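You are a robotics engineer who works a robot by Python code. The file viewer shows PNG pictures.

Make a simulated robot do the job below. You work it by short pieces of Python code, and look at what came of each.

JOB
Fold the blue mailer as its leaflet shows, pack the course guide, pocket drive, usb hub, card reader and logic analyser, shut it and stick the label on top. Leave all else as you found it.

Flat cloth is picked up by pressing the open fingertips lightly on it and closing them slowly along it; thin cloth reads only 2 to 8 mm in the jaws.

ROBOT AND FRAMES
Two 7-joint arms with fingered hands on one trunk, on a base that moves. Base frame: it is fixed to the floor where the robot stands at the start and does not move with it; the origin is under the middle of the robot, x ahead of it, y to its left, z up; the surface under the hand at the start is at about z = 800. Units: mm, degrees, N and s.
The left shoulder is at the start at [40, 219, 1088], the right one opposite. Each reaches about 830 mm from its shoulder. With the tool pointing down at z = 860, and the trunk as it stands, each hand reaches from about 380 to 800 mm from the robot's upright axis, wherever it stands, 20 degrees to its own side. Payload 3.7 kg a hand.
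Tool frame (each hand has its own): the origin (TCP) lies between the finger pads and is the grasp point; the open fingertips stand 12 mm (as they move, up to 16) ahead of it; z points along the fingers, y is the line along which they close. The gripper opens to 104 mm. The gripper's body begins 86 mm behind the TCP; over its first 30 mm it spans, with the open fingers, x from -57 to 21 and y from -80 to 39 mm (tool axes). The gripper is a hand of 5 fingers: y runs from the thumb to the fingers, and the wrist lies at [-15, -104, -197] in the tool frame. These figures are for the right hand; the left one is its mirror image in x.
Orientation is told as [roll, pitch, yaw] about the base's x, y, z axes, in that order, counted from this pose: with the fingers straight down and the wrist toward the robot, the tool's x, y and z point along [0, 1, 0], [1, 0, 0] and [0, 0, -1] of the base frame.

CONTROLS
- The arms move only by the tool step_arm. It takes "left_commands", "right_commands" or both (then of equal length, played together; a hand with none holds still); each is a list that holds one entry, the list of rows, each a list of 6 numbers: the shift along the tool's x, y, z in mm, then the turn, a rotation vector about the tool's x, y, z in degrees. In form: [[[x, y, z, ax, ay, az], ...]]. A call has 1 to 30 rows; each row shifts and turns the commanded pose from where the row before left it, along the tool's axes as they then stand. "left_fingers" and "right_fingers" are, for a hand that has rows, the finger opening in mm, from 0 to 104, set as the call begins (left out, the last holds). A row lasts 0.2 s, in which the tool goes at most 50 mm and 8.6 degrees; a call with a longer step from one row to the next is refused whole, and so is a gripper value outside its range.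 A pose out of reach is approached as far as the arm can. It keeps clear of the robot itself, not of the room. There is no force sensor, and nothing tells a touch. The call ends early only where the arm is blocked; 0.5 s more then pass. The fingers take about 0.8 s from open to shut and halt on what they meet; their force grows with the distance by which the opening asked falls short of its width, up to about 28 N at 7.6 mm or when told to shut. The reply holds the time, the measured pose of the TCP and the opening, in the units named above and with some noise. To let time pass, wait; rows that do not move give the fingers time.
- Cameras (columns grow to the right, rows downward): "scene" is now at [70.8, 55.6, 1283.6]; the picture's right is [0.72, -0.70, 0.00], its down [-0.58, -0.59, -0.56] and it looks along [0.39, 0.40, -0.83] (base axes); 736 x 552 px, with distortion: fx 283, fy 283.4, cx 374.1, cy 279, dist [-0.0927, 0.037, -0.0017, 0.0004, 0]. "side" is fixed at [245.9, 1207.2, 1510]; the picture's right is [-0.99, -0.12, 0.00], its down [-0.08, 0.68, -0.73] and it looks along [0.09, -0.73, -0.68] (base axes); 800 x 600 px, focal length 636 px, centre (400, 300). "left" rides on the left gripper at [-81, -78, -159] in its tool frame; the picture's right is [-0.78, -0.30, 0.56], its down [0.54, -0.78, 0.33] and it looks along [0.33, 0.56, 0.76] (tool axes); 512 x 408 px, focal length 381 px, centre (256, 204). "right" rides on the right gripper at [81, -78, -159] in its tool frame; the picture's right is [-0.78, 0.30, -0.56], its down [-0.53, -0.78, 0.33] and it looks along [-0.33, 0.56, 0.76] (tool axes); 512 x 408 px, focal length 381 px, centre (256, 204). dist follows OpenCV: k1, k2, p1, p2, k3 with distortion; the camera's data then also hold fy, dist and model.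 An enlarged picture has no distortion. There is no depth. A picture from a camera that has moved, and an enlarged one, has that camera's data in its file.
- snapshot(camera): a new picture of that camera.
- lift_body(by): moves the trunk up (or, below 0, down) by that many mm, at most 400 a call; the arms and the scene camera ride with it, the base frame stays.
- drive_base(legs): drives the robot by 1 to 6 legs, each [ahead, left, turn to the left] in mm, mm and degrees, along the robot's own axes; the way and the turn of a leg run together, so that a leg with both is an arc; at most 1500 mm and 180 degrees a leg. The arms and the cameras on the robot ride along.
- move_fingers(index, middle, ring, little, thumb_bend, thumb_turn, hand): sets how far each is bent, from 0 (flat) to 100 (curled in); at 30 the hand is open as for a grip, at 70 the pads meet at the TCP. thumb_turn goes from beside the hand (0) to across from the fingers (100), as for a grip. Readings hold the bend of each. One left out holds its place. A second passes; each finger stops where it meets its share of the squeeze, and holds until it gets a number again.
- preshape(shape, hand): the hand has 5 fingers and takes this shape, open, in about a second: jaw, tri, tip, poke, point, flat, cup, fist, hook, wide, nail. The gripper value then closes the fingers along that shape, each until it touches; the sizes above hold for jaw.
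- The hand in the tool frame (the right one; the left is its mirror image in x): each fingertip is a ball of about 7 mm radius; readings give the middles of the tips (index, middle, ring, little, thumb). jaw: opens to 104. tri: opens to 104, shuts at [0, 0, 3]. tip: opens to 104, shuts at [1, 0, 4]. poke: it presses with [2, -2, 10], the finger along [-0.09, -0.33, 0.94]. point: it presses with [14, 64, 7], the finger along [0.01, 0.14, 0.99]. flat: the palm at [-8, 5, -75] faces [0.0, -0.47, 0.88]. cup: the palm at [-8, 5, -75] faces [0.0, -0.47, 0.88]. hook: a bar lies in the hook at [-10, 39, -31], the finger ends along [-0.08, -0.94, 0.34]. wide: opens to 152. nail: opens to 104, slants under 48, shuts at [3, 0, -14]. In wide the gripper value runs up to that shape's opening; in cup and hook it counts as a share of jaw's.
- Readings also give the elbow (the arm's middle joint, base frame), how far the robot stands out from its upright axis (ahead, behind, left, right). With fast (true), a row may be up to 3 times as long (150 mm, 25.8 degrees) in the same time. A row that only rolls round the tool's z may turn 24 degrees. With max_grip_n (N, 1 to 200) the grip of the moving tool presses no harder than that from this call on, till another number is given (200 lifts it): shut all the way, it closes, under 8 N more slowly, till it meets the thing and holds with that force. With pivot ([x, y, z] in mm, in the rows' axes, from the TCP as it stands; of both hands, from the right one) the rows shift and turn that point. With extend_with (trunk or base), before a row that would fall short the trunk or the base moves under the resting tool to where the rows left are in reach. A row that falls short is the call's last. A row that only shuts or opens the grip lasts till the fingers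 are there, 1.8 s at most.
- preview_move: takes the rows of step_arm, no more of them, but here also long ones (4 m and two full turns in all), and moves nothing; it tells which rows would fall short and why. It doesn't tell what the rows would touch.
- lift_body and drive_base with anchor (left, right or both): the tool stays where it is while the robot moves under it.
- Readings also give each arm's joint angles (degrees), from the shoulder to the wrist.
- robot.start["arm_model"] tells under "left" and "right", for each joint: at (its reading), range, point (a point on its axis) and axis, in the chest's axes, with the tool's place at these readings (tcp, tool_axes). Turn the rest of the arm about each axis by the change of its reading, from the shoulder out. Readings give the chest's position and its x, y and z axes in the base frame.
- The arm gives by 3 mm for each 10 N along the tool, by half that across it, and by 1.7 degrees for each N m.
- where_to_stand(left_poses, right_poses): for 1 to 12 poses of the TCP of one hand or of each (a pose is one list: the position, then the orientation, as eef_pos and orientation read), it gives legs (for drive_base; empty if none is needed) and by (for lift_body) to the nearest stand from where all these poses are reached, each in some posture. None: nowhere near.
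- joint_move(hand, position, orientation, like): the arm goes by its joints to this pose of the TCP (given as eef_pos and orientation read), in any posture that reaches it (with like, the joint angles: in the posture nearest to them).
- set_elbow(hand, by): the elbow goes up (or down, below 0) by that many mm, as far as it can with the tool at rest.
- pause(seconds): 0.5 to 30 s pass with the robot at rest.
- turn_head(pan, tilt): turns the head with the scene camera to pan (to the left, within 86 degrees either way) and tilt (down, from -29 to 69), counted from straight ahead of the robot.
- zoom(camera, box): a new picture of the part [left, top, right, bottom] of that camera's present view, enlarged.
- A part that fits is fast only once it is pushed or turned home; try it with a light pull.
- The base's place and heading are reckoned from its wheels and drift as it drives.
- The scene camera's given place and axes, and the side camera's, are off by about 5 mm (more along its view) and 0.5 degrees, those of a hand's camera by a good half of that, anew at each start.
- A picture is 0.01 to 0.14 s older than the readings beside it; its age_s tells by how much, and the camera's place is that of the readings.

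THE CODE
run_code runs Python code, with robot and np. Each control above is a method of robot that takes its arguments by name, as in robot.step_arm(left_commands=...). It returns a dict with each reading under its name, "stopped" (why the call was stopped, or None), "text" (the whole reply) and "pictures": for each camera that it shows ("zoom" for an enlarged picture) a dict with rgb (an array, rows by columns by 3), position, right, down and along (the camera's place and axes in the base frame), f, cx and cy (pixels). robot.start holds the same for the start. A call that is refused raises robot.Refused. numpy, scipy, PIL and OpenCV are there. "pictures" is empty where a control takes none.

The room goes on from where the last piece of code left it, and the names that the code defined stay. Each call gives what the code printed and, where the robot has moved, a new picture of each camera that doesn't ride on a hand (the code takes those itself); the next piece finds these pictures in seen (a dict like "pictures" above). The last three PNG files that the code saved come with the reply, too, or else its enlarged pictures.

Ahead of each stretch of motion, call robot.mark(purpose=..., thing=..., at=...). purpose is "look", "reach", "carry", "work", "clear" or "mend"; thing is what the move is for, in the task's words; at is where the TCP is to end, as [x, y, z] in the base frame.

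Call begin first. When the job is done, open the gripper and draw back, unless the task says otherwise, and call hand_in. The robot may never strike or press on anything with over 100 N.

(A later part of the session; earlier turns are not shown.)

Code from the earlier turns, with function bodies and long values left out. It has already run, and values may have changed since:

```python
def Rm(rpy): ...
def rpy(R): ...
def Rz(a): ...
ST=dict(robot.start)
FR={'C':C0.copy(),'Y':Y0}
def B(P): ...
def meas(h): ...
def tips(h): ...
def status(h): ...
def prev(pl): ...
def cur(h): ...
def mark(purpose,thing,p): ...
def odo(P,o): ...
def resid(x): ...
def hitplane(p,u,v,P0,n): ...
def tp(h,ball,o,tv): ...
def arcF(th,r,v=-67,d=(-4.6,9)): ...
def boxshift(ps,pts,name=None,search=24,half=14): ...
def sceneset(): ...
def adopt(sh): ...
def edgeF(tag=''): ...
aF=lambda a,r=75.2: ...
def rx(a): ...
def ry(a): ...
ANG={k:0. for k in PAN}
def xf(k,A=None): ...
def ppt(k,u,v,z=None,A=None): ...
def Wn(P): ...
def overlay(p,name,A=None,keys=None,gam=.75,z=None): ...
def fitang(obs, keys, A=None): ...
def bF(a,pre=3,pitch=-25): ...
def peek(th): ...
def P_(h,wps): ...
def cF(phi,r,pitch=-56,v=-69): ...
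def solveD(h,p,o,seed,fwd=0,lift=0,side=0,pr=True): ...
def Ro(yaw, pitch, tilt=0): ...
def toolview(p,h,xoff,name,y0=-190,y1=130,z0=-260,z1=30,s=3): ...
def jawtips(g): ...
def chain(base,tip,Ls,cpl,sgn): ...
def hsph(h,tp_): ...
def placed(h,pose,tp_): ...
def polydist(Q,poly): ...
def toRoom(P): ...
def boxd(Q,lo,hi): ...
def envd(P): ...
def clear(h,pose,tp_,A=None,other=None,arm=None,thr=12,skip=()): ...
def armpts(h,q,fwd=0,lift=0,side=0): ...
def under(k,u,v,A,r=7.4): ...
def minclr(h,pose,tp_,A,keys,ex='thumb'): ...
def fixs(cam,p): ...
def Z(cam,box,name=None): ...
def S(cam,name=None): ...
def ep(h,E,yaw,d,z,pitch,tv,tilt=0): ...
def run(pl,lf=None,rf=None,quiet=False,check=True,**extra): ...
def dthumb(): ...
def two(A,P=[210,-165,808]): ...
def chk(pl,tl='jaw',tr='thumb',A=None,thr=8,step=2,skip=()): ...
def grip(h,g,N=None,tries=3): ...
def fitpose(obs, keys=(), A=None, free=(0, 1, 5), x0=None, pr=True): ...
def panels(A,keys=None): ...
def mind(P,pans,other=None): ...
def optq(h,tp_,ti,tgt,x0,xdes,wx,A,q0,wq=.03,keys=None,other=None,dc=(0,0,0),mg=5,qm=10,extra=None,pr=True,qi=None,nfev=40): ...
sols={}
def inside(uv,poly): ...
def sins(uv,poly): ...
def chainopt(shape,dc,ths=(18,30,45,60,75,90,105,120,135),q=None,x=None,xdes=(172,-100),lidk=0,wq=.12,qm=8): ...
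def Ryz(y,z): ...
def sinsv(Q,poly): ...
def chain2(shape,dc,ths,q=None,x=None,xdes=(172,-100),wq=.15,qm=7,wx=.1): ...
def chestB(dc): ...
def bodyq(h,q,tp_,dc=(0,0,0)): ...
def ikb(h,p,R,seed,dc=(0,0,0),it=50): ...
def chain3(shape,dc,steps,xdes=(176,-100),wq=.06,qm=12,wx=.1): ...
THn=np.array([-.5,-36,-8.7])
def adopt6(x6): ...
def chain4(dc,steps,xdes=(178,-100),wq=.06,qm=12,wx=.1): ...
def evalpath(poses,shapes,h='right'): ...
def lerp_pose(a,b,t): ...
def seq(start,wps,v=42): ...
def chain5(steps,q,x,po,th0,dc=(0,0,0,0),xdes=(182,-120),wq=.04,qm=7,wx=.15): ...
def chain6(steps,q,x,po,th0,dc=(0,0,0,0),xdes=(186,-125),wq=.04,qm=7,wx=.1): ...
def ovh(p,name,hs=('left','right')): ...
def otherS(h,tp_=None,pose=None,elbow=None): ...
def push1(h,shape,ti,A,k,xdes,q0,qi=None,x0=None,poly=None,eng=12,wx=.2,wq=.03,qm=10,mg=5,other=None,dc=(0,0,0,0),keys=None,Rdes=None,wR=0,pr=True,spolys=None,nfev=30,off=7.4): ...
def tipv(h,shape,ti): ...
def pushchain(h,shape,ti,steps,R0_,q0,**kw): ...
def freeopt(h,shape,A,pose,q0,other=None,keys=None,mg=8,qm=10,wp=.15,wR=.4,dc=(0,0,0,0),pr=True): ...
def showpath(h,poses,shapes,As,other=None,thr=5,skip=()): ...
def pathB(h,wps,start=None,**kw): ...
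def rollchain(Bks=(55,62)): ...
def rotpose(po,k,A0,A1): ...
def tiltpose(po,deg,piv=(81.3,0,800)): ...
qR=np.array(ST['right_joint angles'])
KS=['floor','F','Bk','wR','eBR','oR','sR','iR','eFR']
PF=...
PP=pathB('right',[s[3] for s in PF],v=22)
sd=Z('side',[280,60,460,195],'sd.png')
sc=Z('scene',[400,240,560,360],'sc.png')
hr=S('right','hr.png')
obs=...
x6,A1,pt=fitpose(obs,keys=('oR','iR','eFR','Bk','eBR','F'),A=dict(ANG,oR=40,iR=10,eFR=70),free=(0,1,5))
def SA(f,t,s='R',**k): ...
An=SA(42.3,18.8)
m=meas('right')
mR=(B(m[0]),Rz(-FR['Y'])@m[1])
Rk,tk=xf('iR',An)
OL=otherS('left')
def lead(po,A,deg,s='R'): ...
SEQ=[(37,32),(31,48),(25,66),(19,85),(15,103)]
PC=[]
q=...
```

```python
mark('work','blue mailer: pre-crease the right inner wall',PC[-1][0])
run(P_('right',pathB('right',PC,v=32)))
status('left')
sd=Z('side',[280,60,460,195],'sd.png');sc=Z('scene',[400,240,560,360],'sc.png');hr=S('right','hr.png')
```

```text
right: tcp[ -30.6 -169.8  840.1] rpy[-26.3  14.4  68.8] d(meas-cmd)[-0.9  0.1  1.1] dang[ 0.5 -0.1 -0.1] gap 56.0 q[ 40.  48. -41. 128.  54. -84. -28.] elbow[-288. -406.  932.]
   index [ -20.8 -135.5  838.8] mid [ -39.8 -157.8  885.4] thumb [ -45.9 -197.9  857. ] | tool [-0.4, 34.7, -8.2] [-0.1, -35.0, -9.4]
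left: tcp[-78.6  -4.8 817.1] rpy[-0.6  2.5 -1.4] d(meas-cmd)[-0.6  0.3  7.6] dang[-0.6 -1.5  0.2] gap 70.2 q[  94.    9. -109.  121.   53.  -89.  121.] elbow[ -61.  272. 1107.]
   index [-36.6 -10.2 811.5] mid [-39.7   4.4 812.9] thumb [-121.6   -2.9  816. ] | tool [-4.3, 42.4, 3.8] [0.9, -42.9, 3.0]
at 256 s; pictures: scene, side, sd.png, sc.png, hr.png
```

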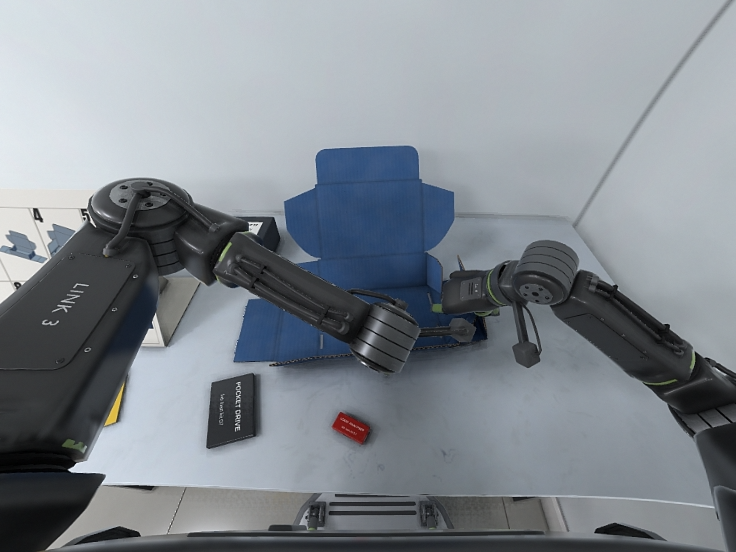

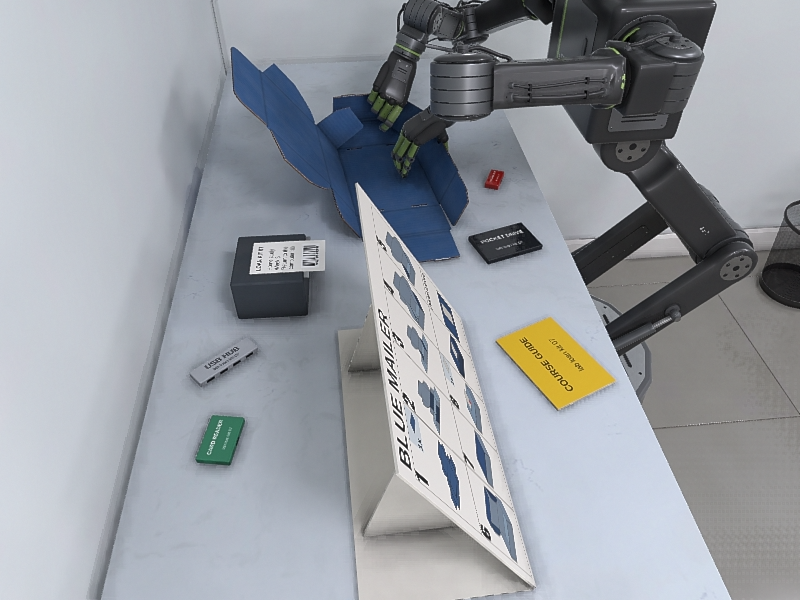

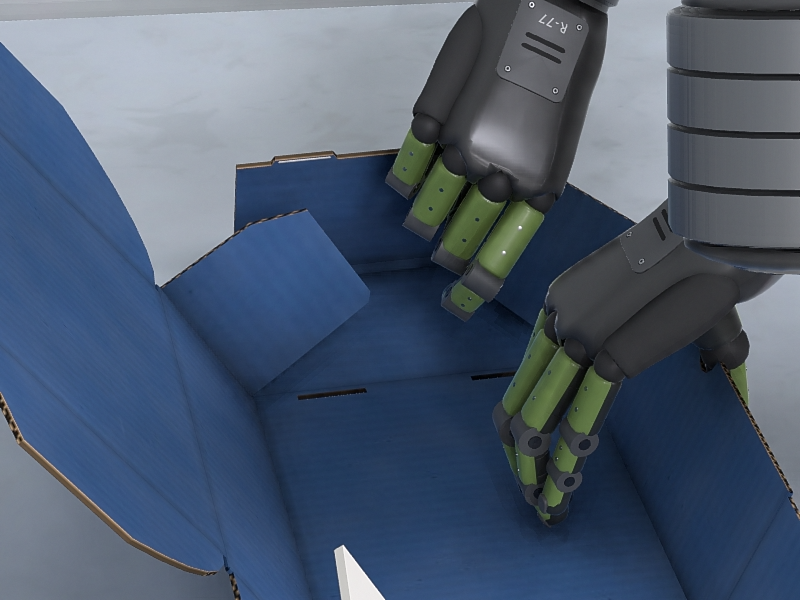

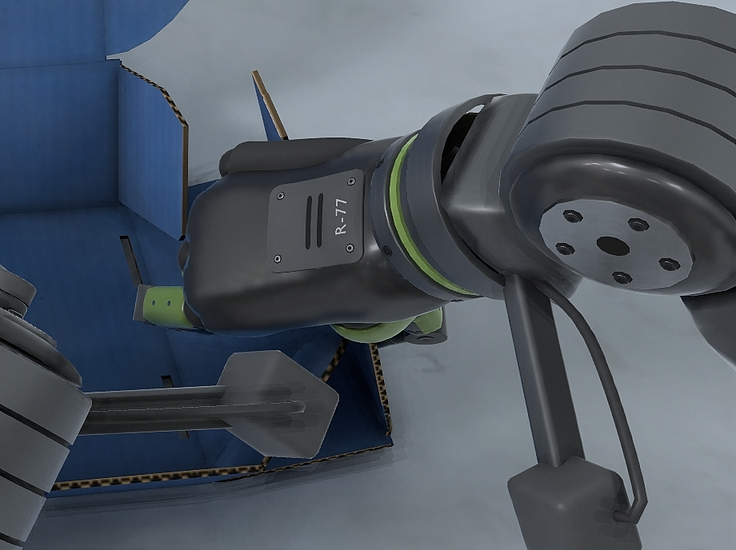

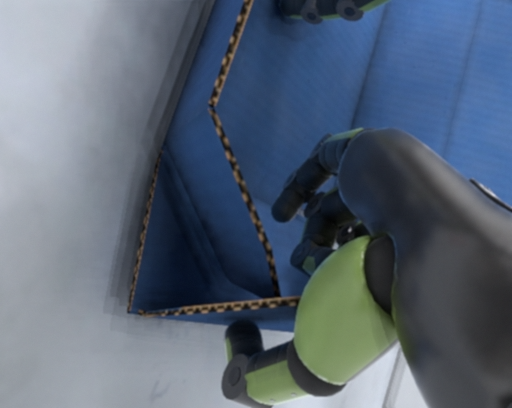

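```python
obs=[(sd,(298,397),'floor',(60,-120)),(sd,(366,390),'floor',(26,-120)),(sd,(471,377),'floor',(-26,-120)),(sd,(235,165),'iR',(75.7,-287.3)),(sd,(307,209),'eBR',(142,-200.5)),(sd,(20,442),'wL',(287,184)),(sd,(369,294),'eBR',(86,-200.5)),(sd,(567,183),'eFR',(-153.5,-175)),
(sc,(123,236),'floor',(60,-120)),(sc,(254,71),'iR',(75.7,-287.3)),(sc,(392,446),'oR',(-82.8,-205)),(sc,(265,469),'F',(-160,-123.5)),
(hr,(129,312),'oR',(-82.8,-205)),(hr,(160,153),'oR',(-82.8,-126.5)),(hr,(212,106),'F',(-160,-123.5))]
x6,A1,pt=fitpose(obs,keys=('oR','iR','eFR','Bk','eBR','F'),A=dict(ANG,oR=10,sR=50,iR=50,eFR=50),free=(0,1,5))
An=dict(A1);m=meas('right');mR=(B(m[0]),Rz(-FR['Y'])@m[1]);print(clear('right',mR,'nail56',An,thr=15))
Rk,tk=xf('iR',An);print('thumb ball in panel',(tips('right')[4]-tk)@Rk)
OL=otherS('left');q=np.array(ST['right_joint angles']);PC=[]
for f,t,ld in [(16,80,-3),(28,58,-5),(45,46,-6),(65,44,-6),(82,44,-6),(97,44,-6)]:
    A=SA(f,t,eFR=min(90,45+f*.55),F=62);po=lead(rotpose(mR,'iR',An,A),A,ld);PC.append(po);q,e,mg,P=ikb('right',po[0],po[1],q)
    print(np.round(po[0]),np.round(rpy(po[1])),'m %.0f'%mg,np.round(q),np.round(P[3]),np.round(po[0]+po[1]@THn));showpath('right',[po],'nail56',A,OL,thr=4)
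prev(P_('right',pathB('right',PC,v=36)))
```

```text
pose [-1.  -1.2  0.   0.   0.   0. ] {'oR': 16.6, 'iR': 47.5, 'eFR': 37.1, 'Bk': 56.8, 'eBR': 84.1, 'F': 63.8} res [-0.6 -0.4 -0.2 -0.7 -0.6  0.1  0.4  0.8 -2.   0.2  1.1  0.4  1.2  0.2 -0.1 -2.9  2.1  0.7  1.3  1.4  1.5 -1.   0.2  0.4  2.1 -0.6  1.5 -3.4  1.  -0.8]
{'iR:thumb': -7, 'iR:thumbtip': -3, 'iR:little': 1, 'iR:ringtip': 2, 'iR:littletip': 4, 'iR:ring': 5, 'eFR:thumbtip': 10, 'eFR:thumb': 11, 'iR:middletip': 12}
thumb ball in panel [ -45.9 -238.9  796.3]
[ -31. -173.  850.] [-19.  -5.  69.] m 20 [ 32.  60. -33. 124.  75. -60. -34.] [-343. -445.  959.] [ -46. -206.  855.]
0 [ -31. -173.  850.] {'iR:thumb': -7, 'iR:thumbtip': -5, 'iR:little': 1, 'iR:ringtip': 2, 'iR:littletip': 4}
[ -31. -169.  872.] [-14. -17.  69.] m 23 [ 27.  63. -27. 121.  90. -52. -41.] [-363. -452.  964.] [ -46. -203.  870.]
0 [ -31. -169.  872.] {'iR:thumb': -7, 'iR:thumbtip': -7, 'iR:little': 1, 'iR:ringtip': 2}
[ -31. -151.  889.] [-16. -13.  69.] m 20 [ 36.  61. -33. 124.  83. -57. -31.] [-338. -449.  971.] [ -46. -185.  889.]
0 [ -31. -151.  889.] {'iR:thumb': -7, 'iR:thumbtip': -7, 'iR:little': 1, 'iR:ringtip': 2}
[ -31. -120.  894.] [-22.   4.  69.] m 15 [ 61.  53. -58. 129.  67. -71. -14.] [-261. -427. 1005.] [ -46. -152.  904.]
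0 [ -31. -120.  894.] {'iR:thumb': -7, 'iR:thumbtip': -7, 'iR:little': 1, 'iR:ringtip': 2}
[-31. -94. 888.] [-29.  20.  68.] m 17 [ 85.  41. -84. 127.  61. -80.  -0.] [-187. -382. 1071.] [ -46. -121.  907.]
0 [-31. -94. 888.] {'iR:thumb': -7, 'iR:thumbtip': -7, 'iR:little': 1, 'iR:ringtip': 2, 'OTHER:cam': -6}
[-31. -72. 876.] [-35.  34.  65.] m 23 [  98.   25. -101.  121.   63.  -85.    8.] [-139. -311. 1128.] [-46. -94. 903.]
0 [-31. -72. 876.] {'iR:thumb': -7, 'iR:thumbtip': -7, 'iR:little': 1, 'iR:ringtip': 2, 'OTHER:cam': -32}
every row is in reach
right fingertips at the last pose, as now bent (base frame): [[405.0, 48.0, 862.0], [389.0, 37.0, 914.0], [398.0, 42.0, 929.0], [403.0, 48.0, 940.0], [399.0, -10.0, 901.0]]
at 256 s; pictures: scene, side
```

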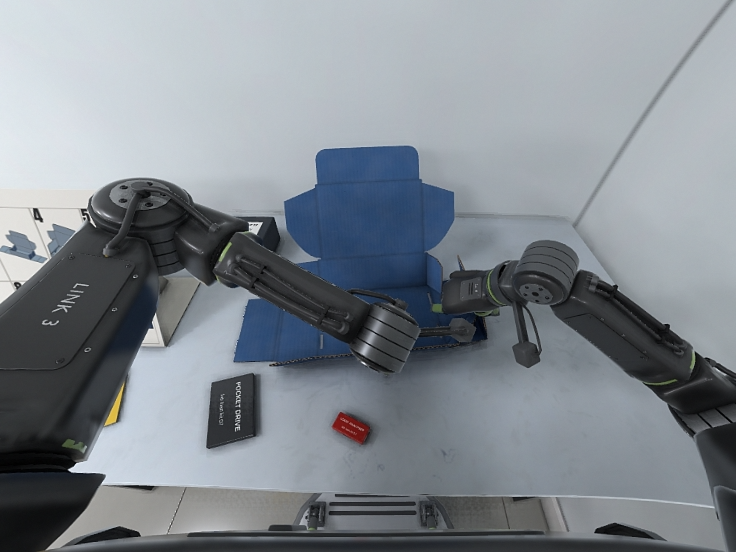

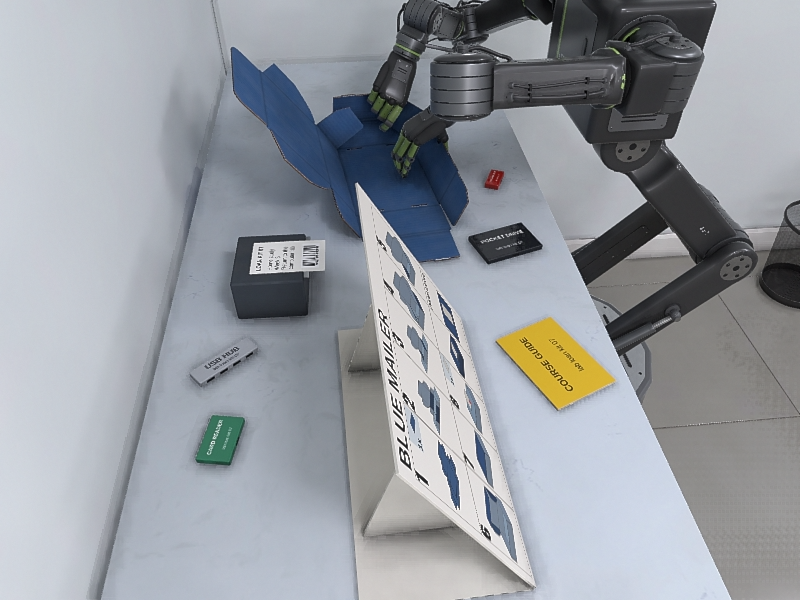

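```python
def cp(f,t,ld=-5): A=SA(f,t);return lead(rotpose(mR,'iR',An,A),A,ld)
PC=[cp(20,76,-2),cp(30,56,-4),cp(46,46),cp(62,44),cp(74,44)]
showpath('right',PC,'nail56',ANG,OL,thr=-100)
mark('work','blue mailer: raise the right side wall',PC[-1][0])
run(P_('right',pathB('right',PC,v=36)))
sdp=Z('side',[280,60,460,195],'sdp.png');hr=S('right','hr.png');status('left')
```

```text
4 [ -31. -107.  891.] {'OTHER:cam': 0}
right: tcp[ -32.3 -106.9  894.4] rpy[-26.2  13.7  69. ] d(meas-cmd)[-1.7  0.1  3. ] dang[-0.4 -0.2  0.2] gap 55.9 q[ 54.  38. -48. 129.  56. -94. -16.] elbow[-219. -369.  954.]
   index [-22.6 -72.6 893.5] mid [-41.7 -95.5 939.8] thumb [ -46.7 -136.7  910.9] | tool [-0.4, 34.7, -8.2] [-1.1, -35.9, -8.6]
left: tcp[-78.7  -4.7 817.1] rpy[-0.6  2.6 -1.5] d(meas-cmd)[-0.7  0.4  7.6] dang[-0.6 -1.4  0.1] gap 70.9 q[  94.    9. -109.  121.   53.  -89.  121.] elbow[ -61.  272. 1107.]
   index [-36.6 -10.2 811.4] mid [-39.7   4.4 812.8] thumb [-121.7   -2.7  816. ] | tool [-4.3, 42.4, 3.8] [0.9, -42.9, 3.0]
at 259 s; pictures: scene, side, sdp.png, hr.png
```

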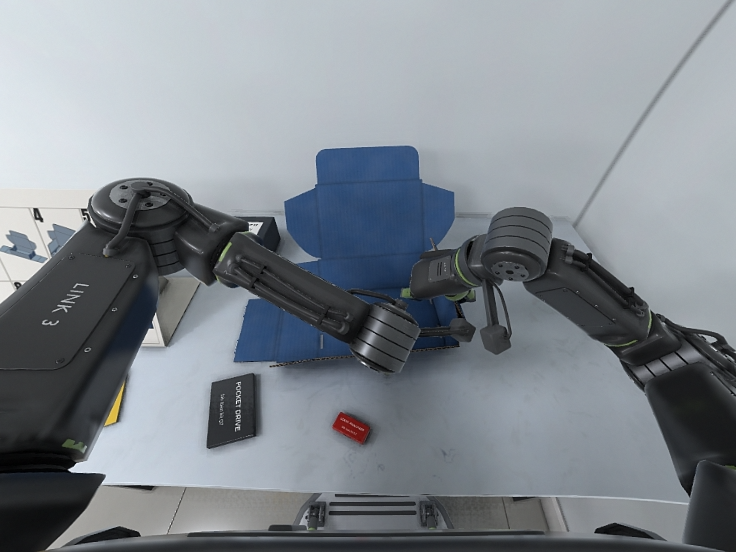

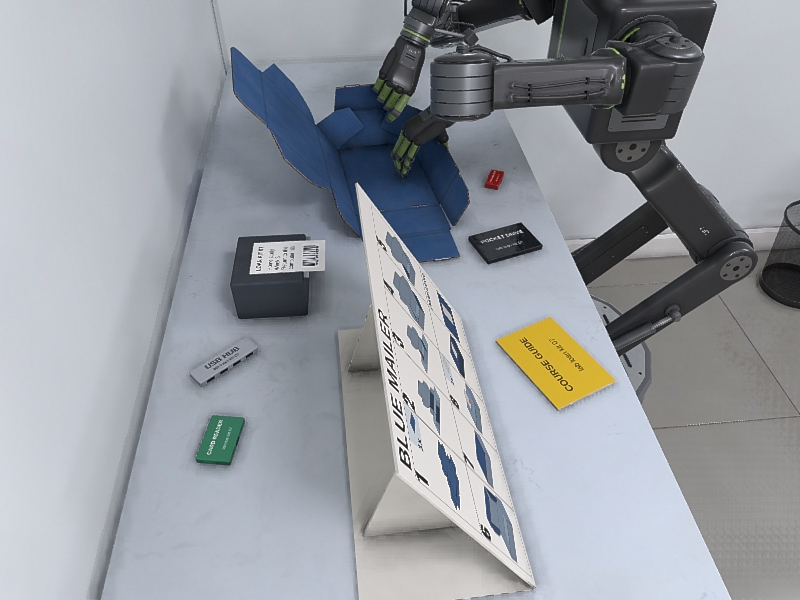

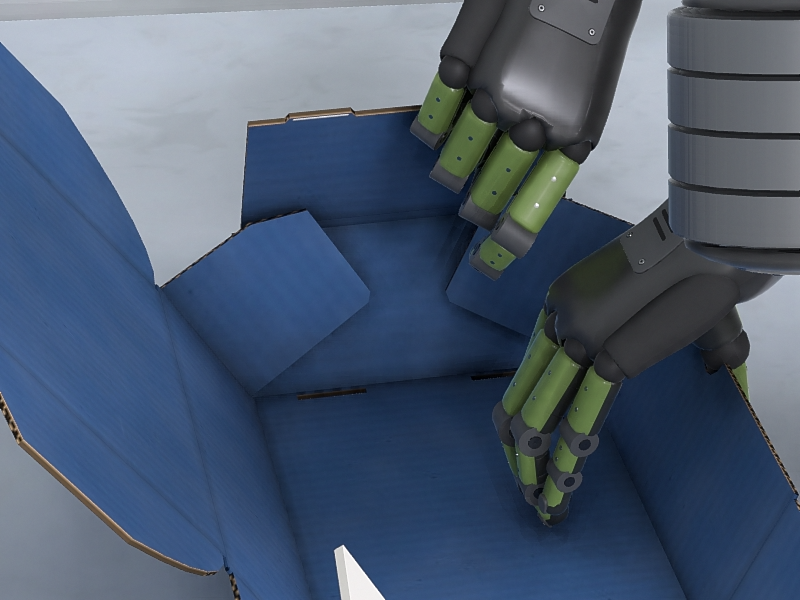

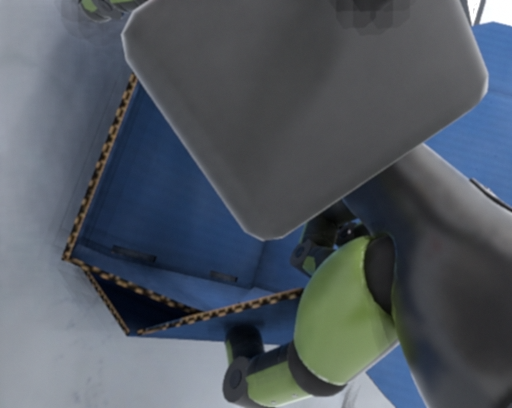

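```python
sc=Z('scene',[400,220,560,340],'sc.png')
obs=[(sdp,(297,397),'floor',(60,-120)),(sdp,(366,390),'floor',(26,-120)),(sdp,(471,377),'floor',(-26,-120)),(sdp,(247,124),'iR',(75.7,-287.3)),(sdp,(242,222),'iR',(78.5,-211.5)),(sdp,(447,297),'eFR',(-86,-200.5)),(sdp,(567,198),'eFR',(-153.5,-175)),
(hr,(130,335),'oR',(-82.8,-205)),(hr,(66,260),'F',(-160,-123.5)),(hr,(138,332),'iR',(-78.5,-211.5))]
x6,A1,pt=fitpose(obs,keys=('oR','iR','eFR','F'),A=dict(ANG,oR=50,sR=37,iR=37,eFR=70),free=(0,1))
overlay(sdp,'o1.png',A1);
```

```text
pose [-1.5 -1.6  0.   0.   0.   0. ] {'oR': 72.1, 'iR': 10.5, 'eFR': 87.7, 'F': 60.4} res [ 0.4 -0.6  0.3 -0.9 -0.1 -0.2  0.7 -0.1 -0.6  0.7  0.8  0.5 -2.6 -0.  -1.1 -0.1 -1.9 -1.9  2.8  1.2]
at 259 s; pictures: sc.png, o1.png
```

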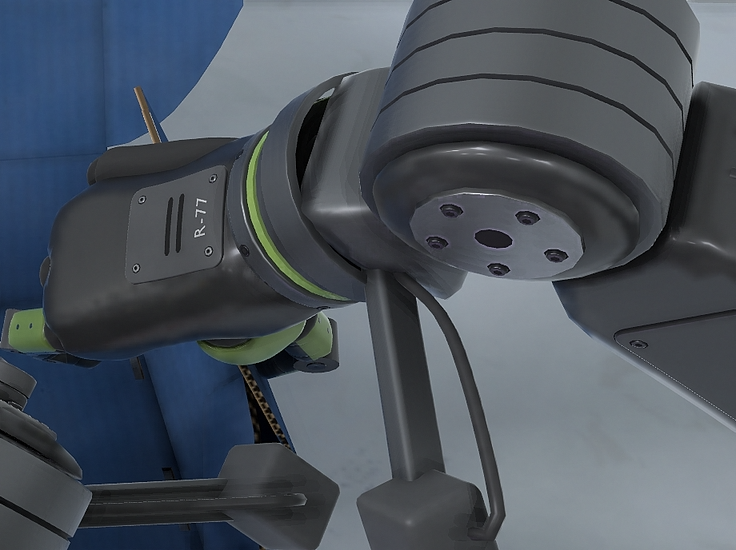

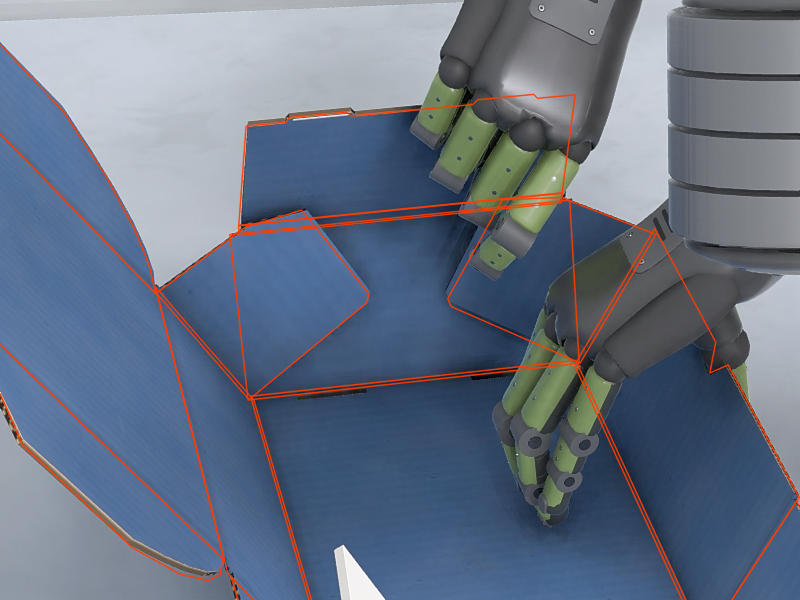

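```python
ANG.update(F=61,eFR=55)
r0=cp(36,46,-7);Ar=SA(33,47);Rk,tk=xf('iR',Ar);up=Rk@np.array([0,-1.,0]);print(up)
wd=(r0[0]+up*66+[-4,-6,0],r0[1])
Pa=pathB('right',[cp(56,44),r0,(r0[0]+up*25+[0,-6,0],r0[1]),wd],v=40);print(len(Pa));showpath('right',Pa[-4:],'nail56',Ar,OL,thr=3)
mark('clear','blue mailer: right side wall',wd[0])
run(P_('right',Pa))
sd=Z('side',[280,60,460,195],'sd.png');sc=Z('scene',[400,240,560,360],'sc.png');hr=S('right','hr.png')
```

```text
[ 0.  -0.2  1. ]
9
0 [ -31. -161.  885.] {'iR:thumb': -11, 'iR:thumbtip': -2}
1 [ -31. -175.  912.] {'iR:thumbtip': -7, 'iR:thumb': -2}
2 [ -33. -180.  938.] {'iR:thumbtip': -1}
right: tcp[ -34.7 -182.1  948.3] rpy[-12.1 -22.1  67.8] d(meas-cmd)[-0.1 -0.8 -1.5] dang[-0. -0. -0.] gap 55.8 q[ 28.  64. -15. 120. 102. -59. -40.] elbow[-364. -453.  975.]
   index [ -24.9 -154.6  968.9] mid [ -44.  -201.3  991. ] thumb [ -50.  -214.9  943.6] | tool [-0.4, 34.7, -8.2] [-0.2, -35.3, -9.4]
at 262 s; pictures: scene, side, sd.png, sc.png, hr.png
```

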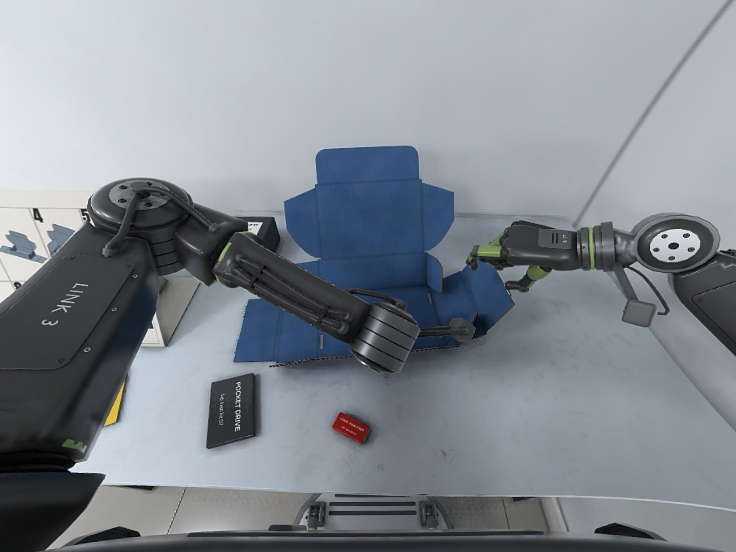

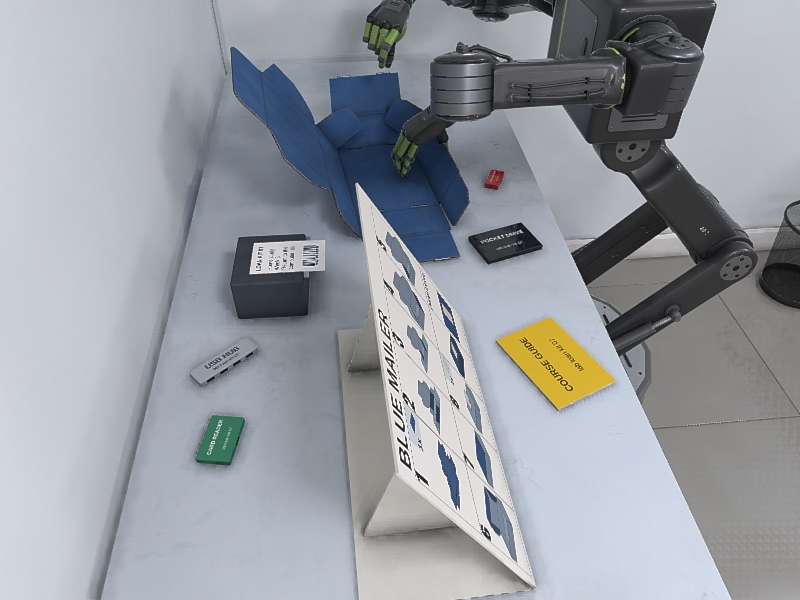

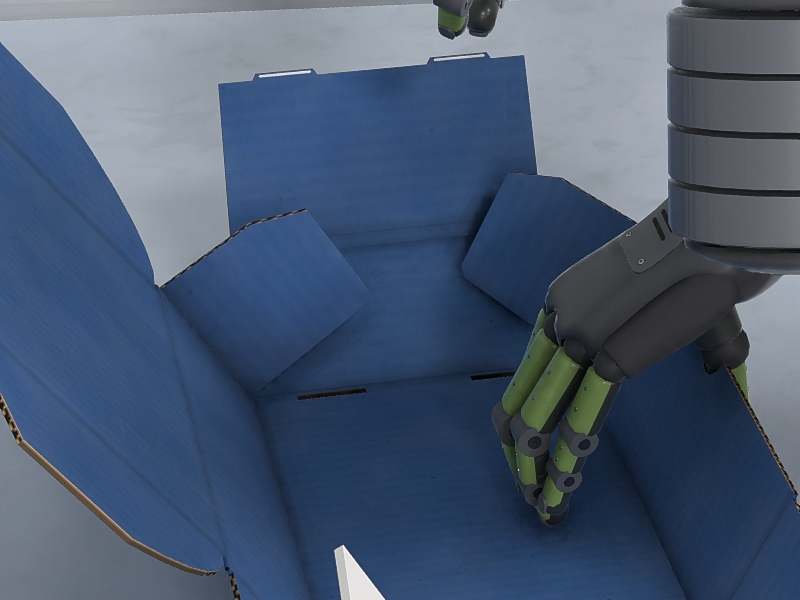

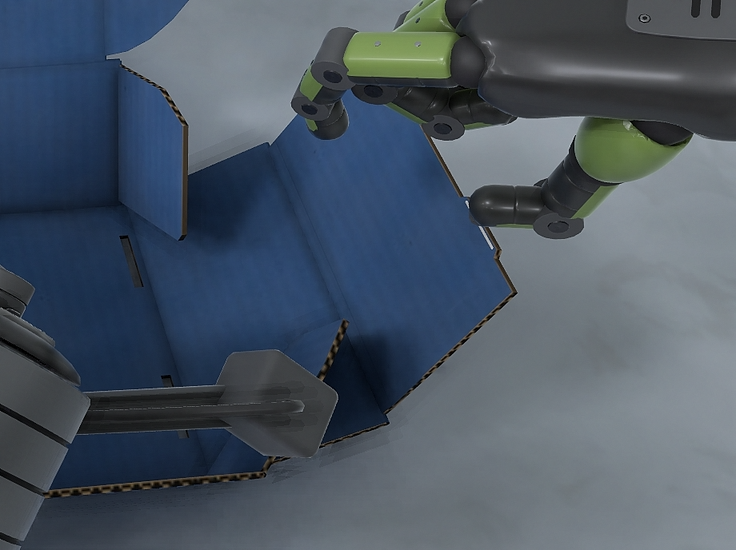

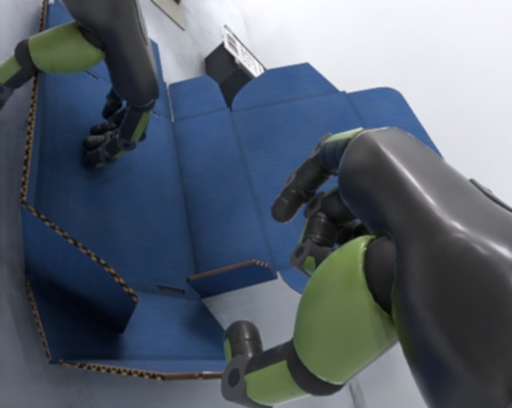

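```python
obs=[(sd,(298,397),'floor',(60,-120)),(sd,(366,390),'floor',(26,-120)),(sd,(471,377),'floor',(-26,-120)),(sd,(218,84),'iR',(75.7,-287.3)),(sd,(524,55),'iR',(-75.7,-287.3)),(sd,(461,270),'eFR',(-86,-200.5)),(sd,(509,172),'eFR',(-142,-200.5)),(sd,(562,178),'eFR',(-153.5,-175)),
(sc,(123,236),'floor',(60,-120)),(sc,(139,287),'floor',(26,-120)),(sc,(515,293),'iR',(-75.7,-287.3)),(sc,(389,422),'oR',(-82.8,-205)),(sc,(270,143),'oR',(82.8,-205)),(sc,(266,473),'F',(-160,-123.5)),(sc,(346,321),'eFR',(-142,-200.5))]
x6,A1,pt=fitpose(obs,keys=('oR','iR','eFR','F'),A=dict(ANG,oR=30,sR=22,iR=22,eFR=50),free=(0,1,5))
adopt6(x6);ps=A1['iR']+22;ANG.update(oR=A1['oR'],sR=ps/2,iR=ps/2,eFR=A1['eFR'],F=A1['F'])
OL=otherS('left');qR=np.array(ST['right_joint angles'])
for nm,shape,ti,R0_ in [('th56','nail56',4,Rm([0,-25,45])),('th104','nail',4,Rm([0,-30,30])),('idx','nail',0,Rm([0,10,40])),('idx-','nail',0,Rm([20,0,-10]))]:
    print(nm)
    sols[nm]=pushchain('right',shape,ti,[(dict(ANG,eFR=t),'eFR',xd) for t,xd in ((40,(-138,-165)),(70,(-135,-172)),(100,(-130,-178)),(125,(-128,-180)),(152,(-128,-180)))],R0_,qR,other=OL,keys=KS,wq=.04,eng=13,mg=5,wx=.15,qm=6)
```

```text
pose [-1.2 -0.3  0.   0.   0.   0.2] {'oR': 30.3, 'iR': 17.8, 'eFR': 48.2, 'F': 62.5} res [-0.6  0.2 -0.2 -0.2 -0.6  0.5 -0.2 -0.3 -0.5 -0.2 -1.4  0.1 -0.3 -0.6 -0.7  0.5  1.   0.8  0.8  1.4 -0.4  1.1 -0.5  0.9 -1.4 -0.2 -0.3  0.7  0.4  0.8]
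FR {'C': array([411. ,  92.6,   0. ]), 'Y': np.float64(19.6179679118814)}
th56
cost 0 x [-138. -165.] err 0.0 q [  9.  65. -20. 134.  70. -39.  -4.] z [ 3.  3. -9.] y [6. 6. 4.] elb [-406. -452.  956.] {}
cost 0 x [-135. -172.] err 0.0 q [ 11.  60. -20. 131.  69. -37.  -5.] z [ 4.  4. -9.] y [6. 6. 5.] elb [-397. -441.  936.] {}
cost 0 x [-130. -178.] err 0.0 q [ 12.  55. -22. 129.  68. -34.  -5.] z [ 4.  5. -8.] y [6. 5. 6.] elb [-386. -424.  911.] {}
cost 0 x [-128. -180.] err 0.0 q [ 13.  51. -24. 129.  68. -33.  -5.] z [ 3.  5. -8.] y [6. 5. 6.] elb [-380. -411.  895.] {}
cost 1 x [-128. -179.] err 0.4 q [ 29.  44. -32. 117.  86. -58.  -6.] z [-1.  5. -9.] y [7. 7. 3.] elb [-313. -391.  896.] {}
th104
cost 0 x [-138. -165.] err 0.0 q [  6.  57. -13. 138.  48. -46.  23.] z [ 4.  3. -9.] y [8. 4. 5.] elb [-408. -431.  918.] {}
cost 0 x [-135. -172.] err 0.0 q [  8.  53. -14. 136.  47. -43.  23.] z [ 4.  4. -8.] y [8. 3. 5.] elb [-398. -418.  901.] {}
cost 0 x [-130. -178.] err 0.0 q [ 10.  47. -16. 133.  46. -41.  23.] z [ 4.  5. -8.] y [8. 3. 6.] elb [-387. -399.  880.] {}
cost 0 x [-128. -180.] err 0.0 q [  8.  44. -17. 132.  49. -37.  23.] z [ 4.  6. -7.] y [8. 2. 6.] elb [-389. -387.  867.] {}
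cost 0 x [-128. -180.] err 0.0 q [  6.  43. -19. 133.  48. -36.  20.] z [ 4.  6. -7.] y [8. 2. 6.] elb [-396. -379.  858.] {}
idx
cost 3 x [-143. -165.] err 0.6 q [ 38.  77. -37. 138.  79. -66. -43.] z [ 4. -3. -9.] y [ 1. 10. -2.] elb [-385. -476. 1035.] {'index': -1}
cost 0 x [-136. -172.] err 0.2 q [ 36.  76. -38. 137.  77. -57. -63.] z [ 7. -2. -7.] y [-1. 10. -3.] elb [-385. -475. 1031.] {}
cost 7 x [-142. -172.] err 2.3 q [ 52.  74. -52. 136.  78. -57. -60.] z [ 7. -1. -7.] y [-1. 10. -3.] elb [-361. -473. 1039.] {'thumb': 3}
cost 2 x [-131. -182.] err 0.3 q [ 59.  59. -55. 118.  97. -71. -82.] z [ 5.  1. -9.] y [-4.  9. -2.] elb [-288. -443. 1012.] {}
cost 0 x [-128. -180.] err 0.0 q [ 57.  57. -56. 115. 102. -71. -80.] z [ 4.  1. -9.] y [-4.  9. -1.] elb [-280. -435. 1000.] {}
idx-
cost 2 x [-137. -165.] err 0.1 q [  3.  63.   0. 138.  82. -76.  87.] z [-1.  8. -6.] y [ 8. -3. -6.] elb [-419. -448.  948.] {}
cost 0 x [-135. -172.] err 0.0 q [ 11.  63.  -8. 137.  80. -73.  90.] z [-1.  8. -6.] y [ 8. -3. -5.] elb [-399. -449.  951.] {}
cost 0 x [-130. -178.] err 0.0 q [ 13.  58. -12. 136.  78. -70.  91.] z [-1.  9. -5.] y [ 8. -2. -5.] elb [-388. -437.  931.] {}
cost 0 x [-128. -180.] err 0.0 q [ 13.  55. -14. 135.  78. -69.  91.] z [-1.  9. -4.] y [ 8. -2. -6.] elb [-384. -427.  916.] {}
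cost 0 x [-129. -180.] err 0.1 q [ 22.  52. -20. 132.  83. -78.  82.] z [-3.  8. -5.] y [ 8. -0. -6.] elb [-351. -418.  912.] {}
at 262 s; pictures: none, as the robot has not moved
```

```python
EF=pushchain('right','nail56',4,[(dict(ANG,eFR=t,F=f),'eFR',xd) for t,f,xd in ((32,62,(-138,-166)),(70,65,(-135,-172)),(100,62,(-130,-178)),(128,60,(-126,-180)),(154,58,(-124,-180)))],Rm([0,-25,45]),qR,other=OL,keys=KS,wq=.04,eng=13,mg=5,wx=.15,qm=8,Rdes=Rm([0,-28,45]),wR=.12)
f0=EF[0][3];c0=cur('right')
w1=lerp_pose(c0,f0,.55);w1=(np.array([-88,-180,935.]),w1[1]);print(f0[0],rpy(f0[1]))
Pa=pathB('right',[w1,(f0[0]+[-6,-8,14],f0[1]),f0],v=44);showpath('right',Pa,'nail56',ANG,OL,thr=4)
Pb=pathB('right',[s[3] for s in EF[1:]],start=f0,v=28);showpath('right',Pb,'nail56',ANG,OL,thr=3,skip=('eFR',));print(len(Pa),len(Pb))
prev(P_('right',Pa+Pb))
```

```text
cost 0 x [-138. -166.] err 0.0 q [  4.  67. -17. 134.  71. -34.  -6.] z [ 3.  3. -9.] y [6. 6. 5.] elb [-419. -456.  964.] {}
cost 0 x [-135. -172.] err 0.0 q [ 12.  60. -21. 131.  69. -38.  -7.] z [ 4.  4. -9.] y [6. 6. 5.] elb [-393. -439.  934.] {}
cost 0 x [-130. -178.] err 0.0 q [ 18.  54. -25. 130.  65. -42.  -4.] z [ 3.  4. -9.] y [6. 6. 5.] elb [-368. -422.  912.] {}
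cost 0 x [-126. -180.] err 0.0 q [ 19.  49. -28. 131.  59. -46.  -1.] z [ 3.  4. -9.] y [6. 6. 5.] elb [-355. -405.  894.] {}
cost 4 x [-123. -175.] err 1.4 q [ 24.  47. -31. 126.  73. -52.  -4.] z [ 1.  4. -9.] y [6. 7. 4.] elb [-337. -399.  894.] {'thumb': 0}
[ -69.5 -138.5  867. ] [ -0.1 -26.8  44.8]
4 [-42. -63. 871.] {'OTHER:cam': 13}
5 [-48. -57. 866.] {'OTHER:cam': 10}
6 [-52. -54. 862.] {'OTHER:index': 6}
7 [-53. -54. 860.] {'OTHER:index': 5}
5 8
every row is in reach
right fingertips at the last pose, as now bent (base frame): [[390.0, 50.0, 880.0], [386.0, -3.0, 898.0], [401.0, -14.0, 901.0], [411.0, -21.0, 904.0], [365.0, -10.0, 853.0]]
at 262 s; pictures: scene, side
```

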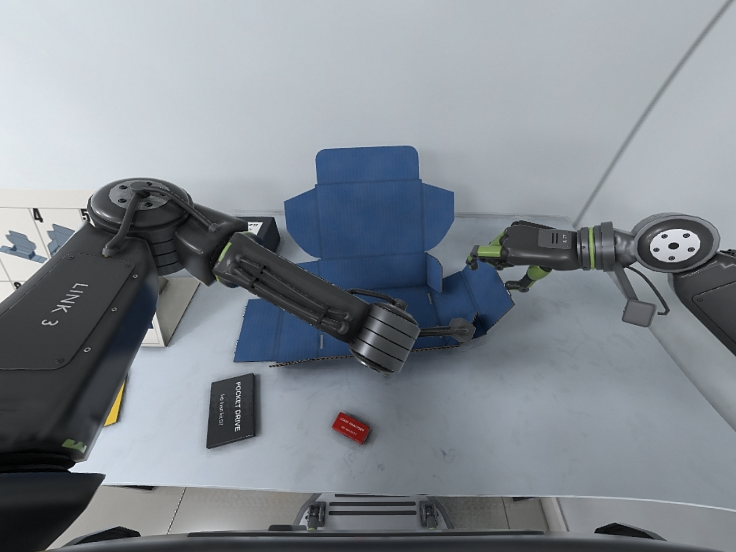

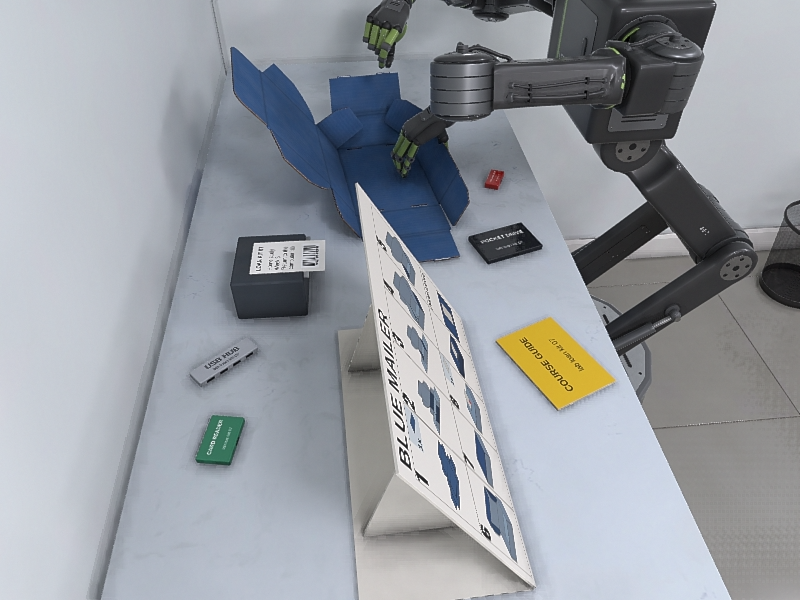

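```python
OLb=(OL[0],OL[1]+9)
EF=pushchain('right','nail56',4,[(dict(ANG,eFR=t,F=f),'eFR',xd) for t,f,xd in ((32,62,(-138,-166)),(70,65,(-135,-172)),(100,62,(-130,-178)),(128,60,(-126,-180)),(153,58,(-124,-180)))],Rm([0,-25,45]),qR,other=OLb,keys=KS,wq=.04,eng=13,mg=5,wx=.15,qm=8,Rdes=Rm([5,-32,40]),wR=.12)
f0=EF[0][3];w1=lerp_pose(c0,f0,.55);w1=(np.array([-88,-180,935.]),w1[1])
Pa=pathB('right',[w1,(f0[0]+[-6,-8,14],f0[1]),f0],v=44);showpath('right',Pa,'nail56',ANG,OL,thr=4)
Pb=pathB('right',[s[3] for s in EF[1:]],start=f0,v=28);showpath('right',Pb,'nail56',ANG,OL,thr=3,skip=('eFR',))
mark('work','blue mailer: fold the right front ear in',Pb[-1][0])
run(P_('right',Pa+Pb))
sdp=Z('side',[280,60,460,195],'sdp.png');sc=Z('scene',[400,260,560,380],'sc.png');hr=S('right','hr.png')
```

```text
cost 0 x [-138. -166.] err 0.0 q [  0.  67. -14. 134.  72. -30.  -5.] z [ 3.  4. -9.] y [7. 6. 5.] elb [-428. -456.  965.] {}
cost 0 x [-135. -172.] err 0.0 q [  8.  60. -18. 130.  71. -32.  -6.] z [ 4.  4. -8.] y [6. 5. 6.] elb [-406. -440.  933.] {}
cost 0 x [-130. -178.] err 0.0 q [ 13.  54. -22. 129.  67. -36.  -4.] z [ 4.  4. -8.] y [6. 5. 6.] elb [-383. -423.  910.] {}
cost 0 x [-126. -180.] err 0.0 q [ 15.  49. -25. 131.  61. -40.  -0.] z [ 3.  4. -8.] y [6. 6. 6.] elb [-371. -405.  890.] {}
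cost 6 x [-123. -172.] err 1.7 q [ 20.  49. -29. 125.  76. -47.  -4.] z [ 1.  5. -9.] y [7. 6. 4.] elb [-351. -405.  895.] {'thumb': -1}
6 [-52. -59. 864.] {'OTHER:indextip': 15}
7 [-52. -59. 862.] {'OTHER:index': 14}
right: tcp[-54.7 -58.3 862.1] rpy[ 17.4 -26.   42.8] d(meas-cmd)[-2.2  0.4 -0.1] dang[-0.2 -0.3  0.3] gap 56.0 q[ 18.  47. -26. 126.  76. -49.  -5.] elbow[-356. -399.  890.]
   index [-32.3 -41.5 884.2] mid [-55.5 -89.5 898.3] thumb [-77.9 -83.6 852.9] | tool [-0.4, 34.7, -8.2] [-0.6, -34.8, -7.3]
at 266 s; pictures: scene, side, sdp.png, sc.png, hr.png
```

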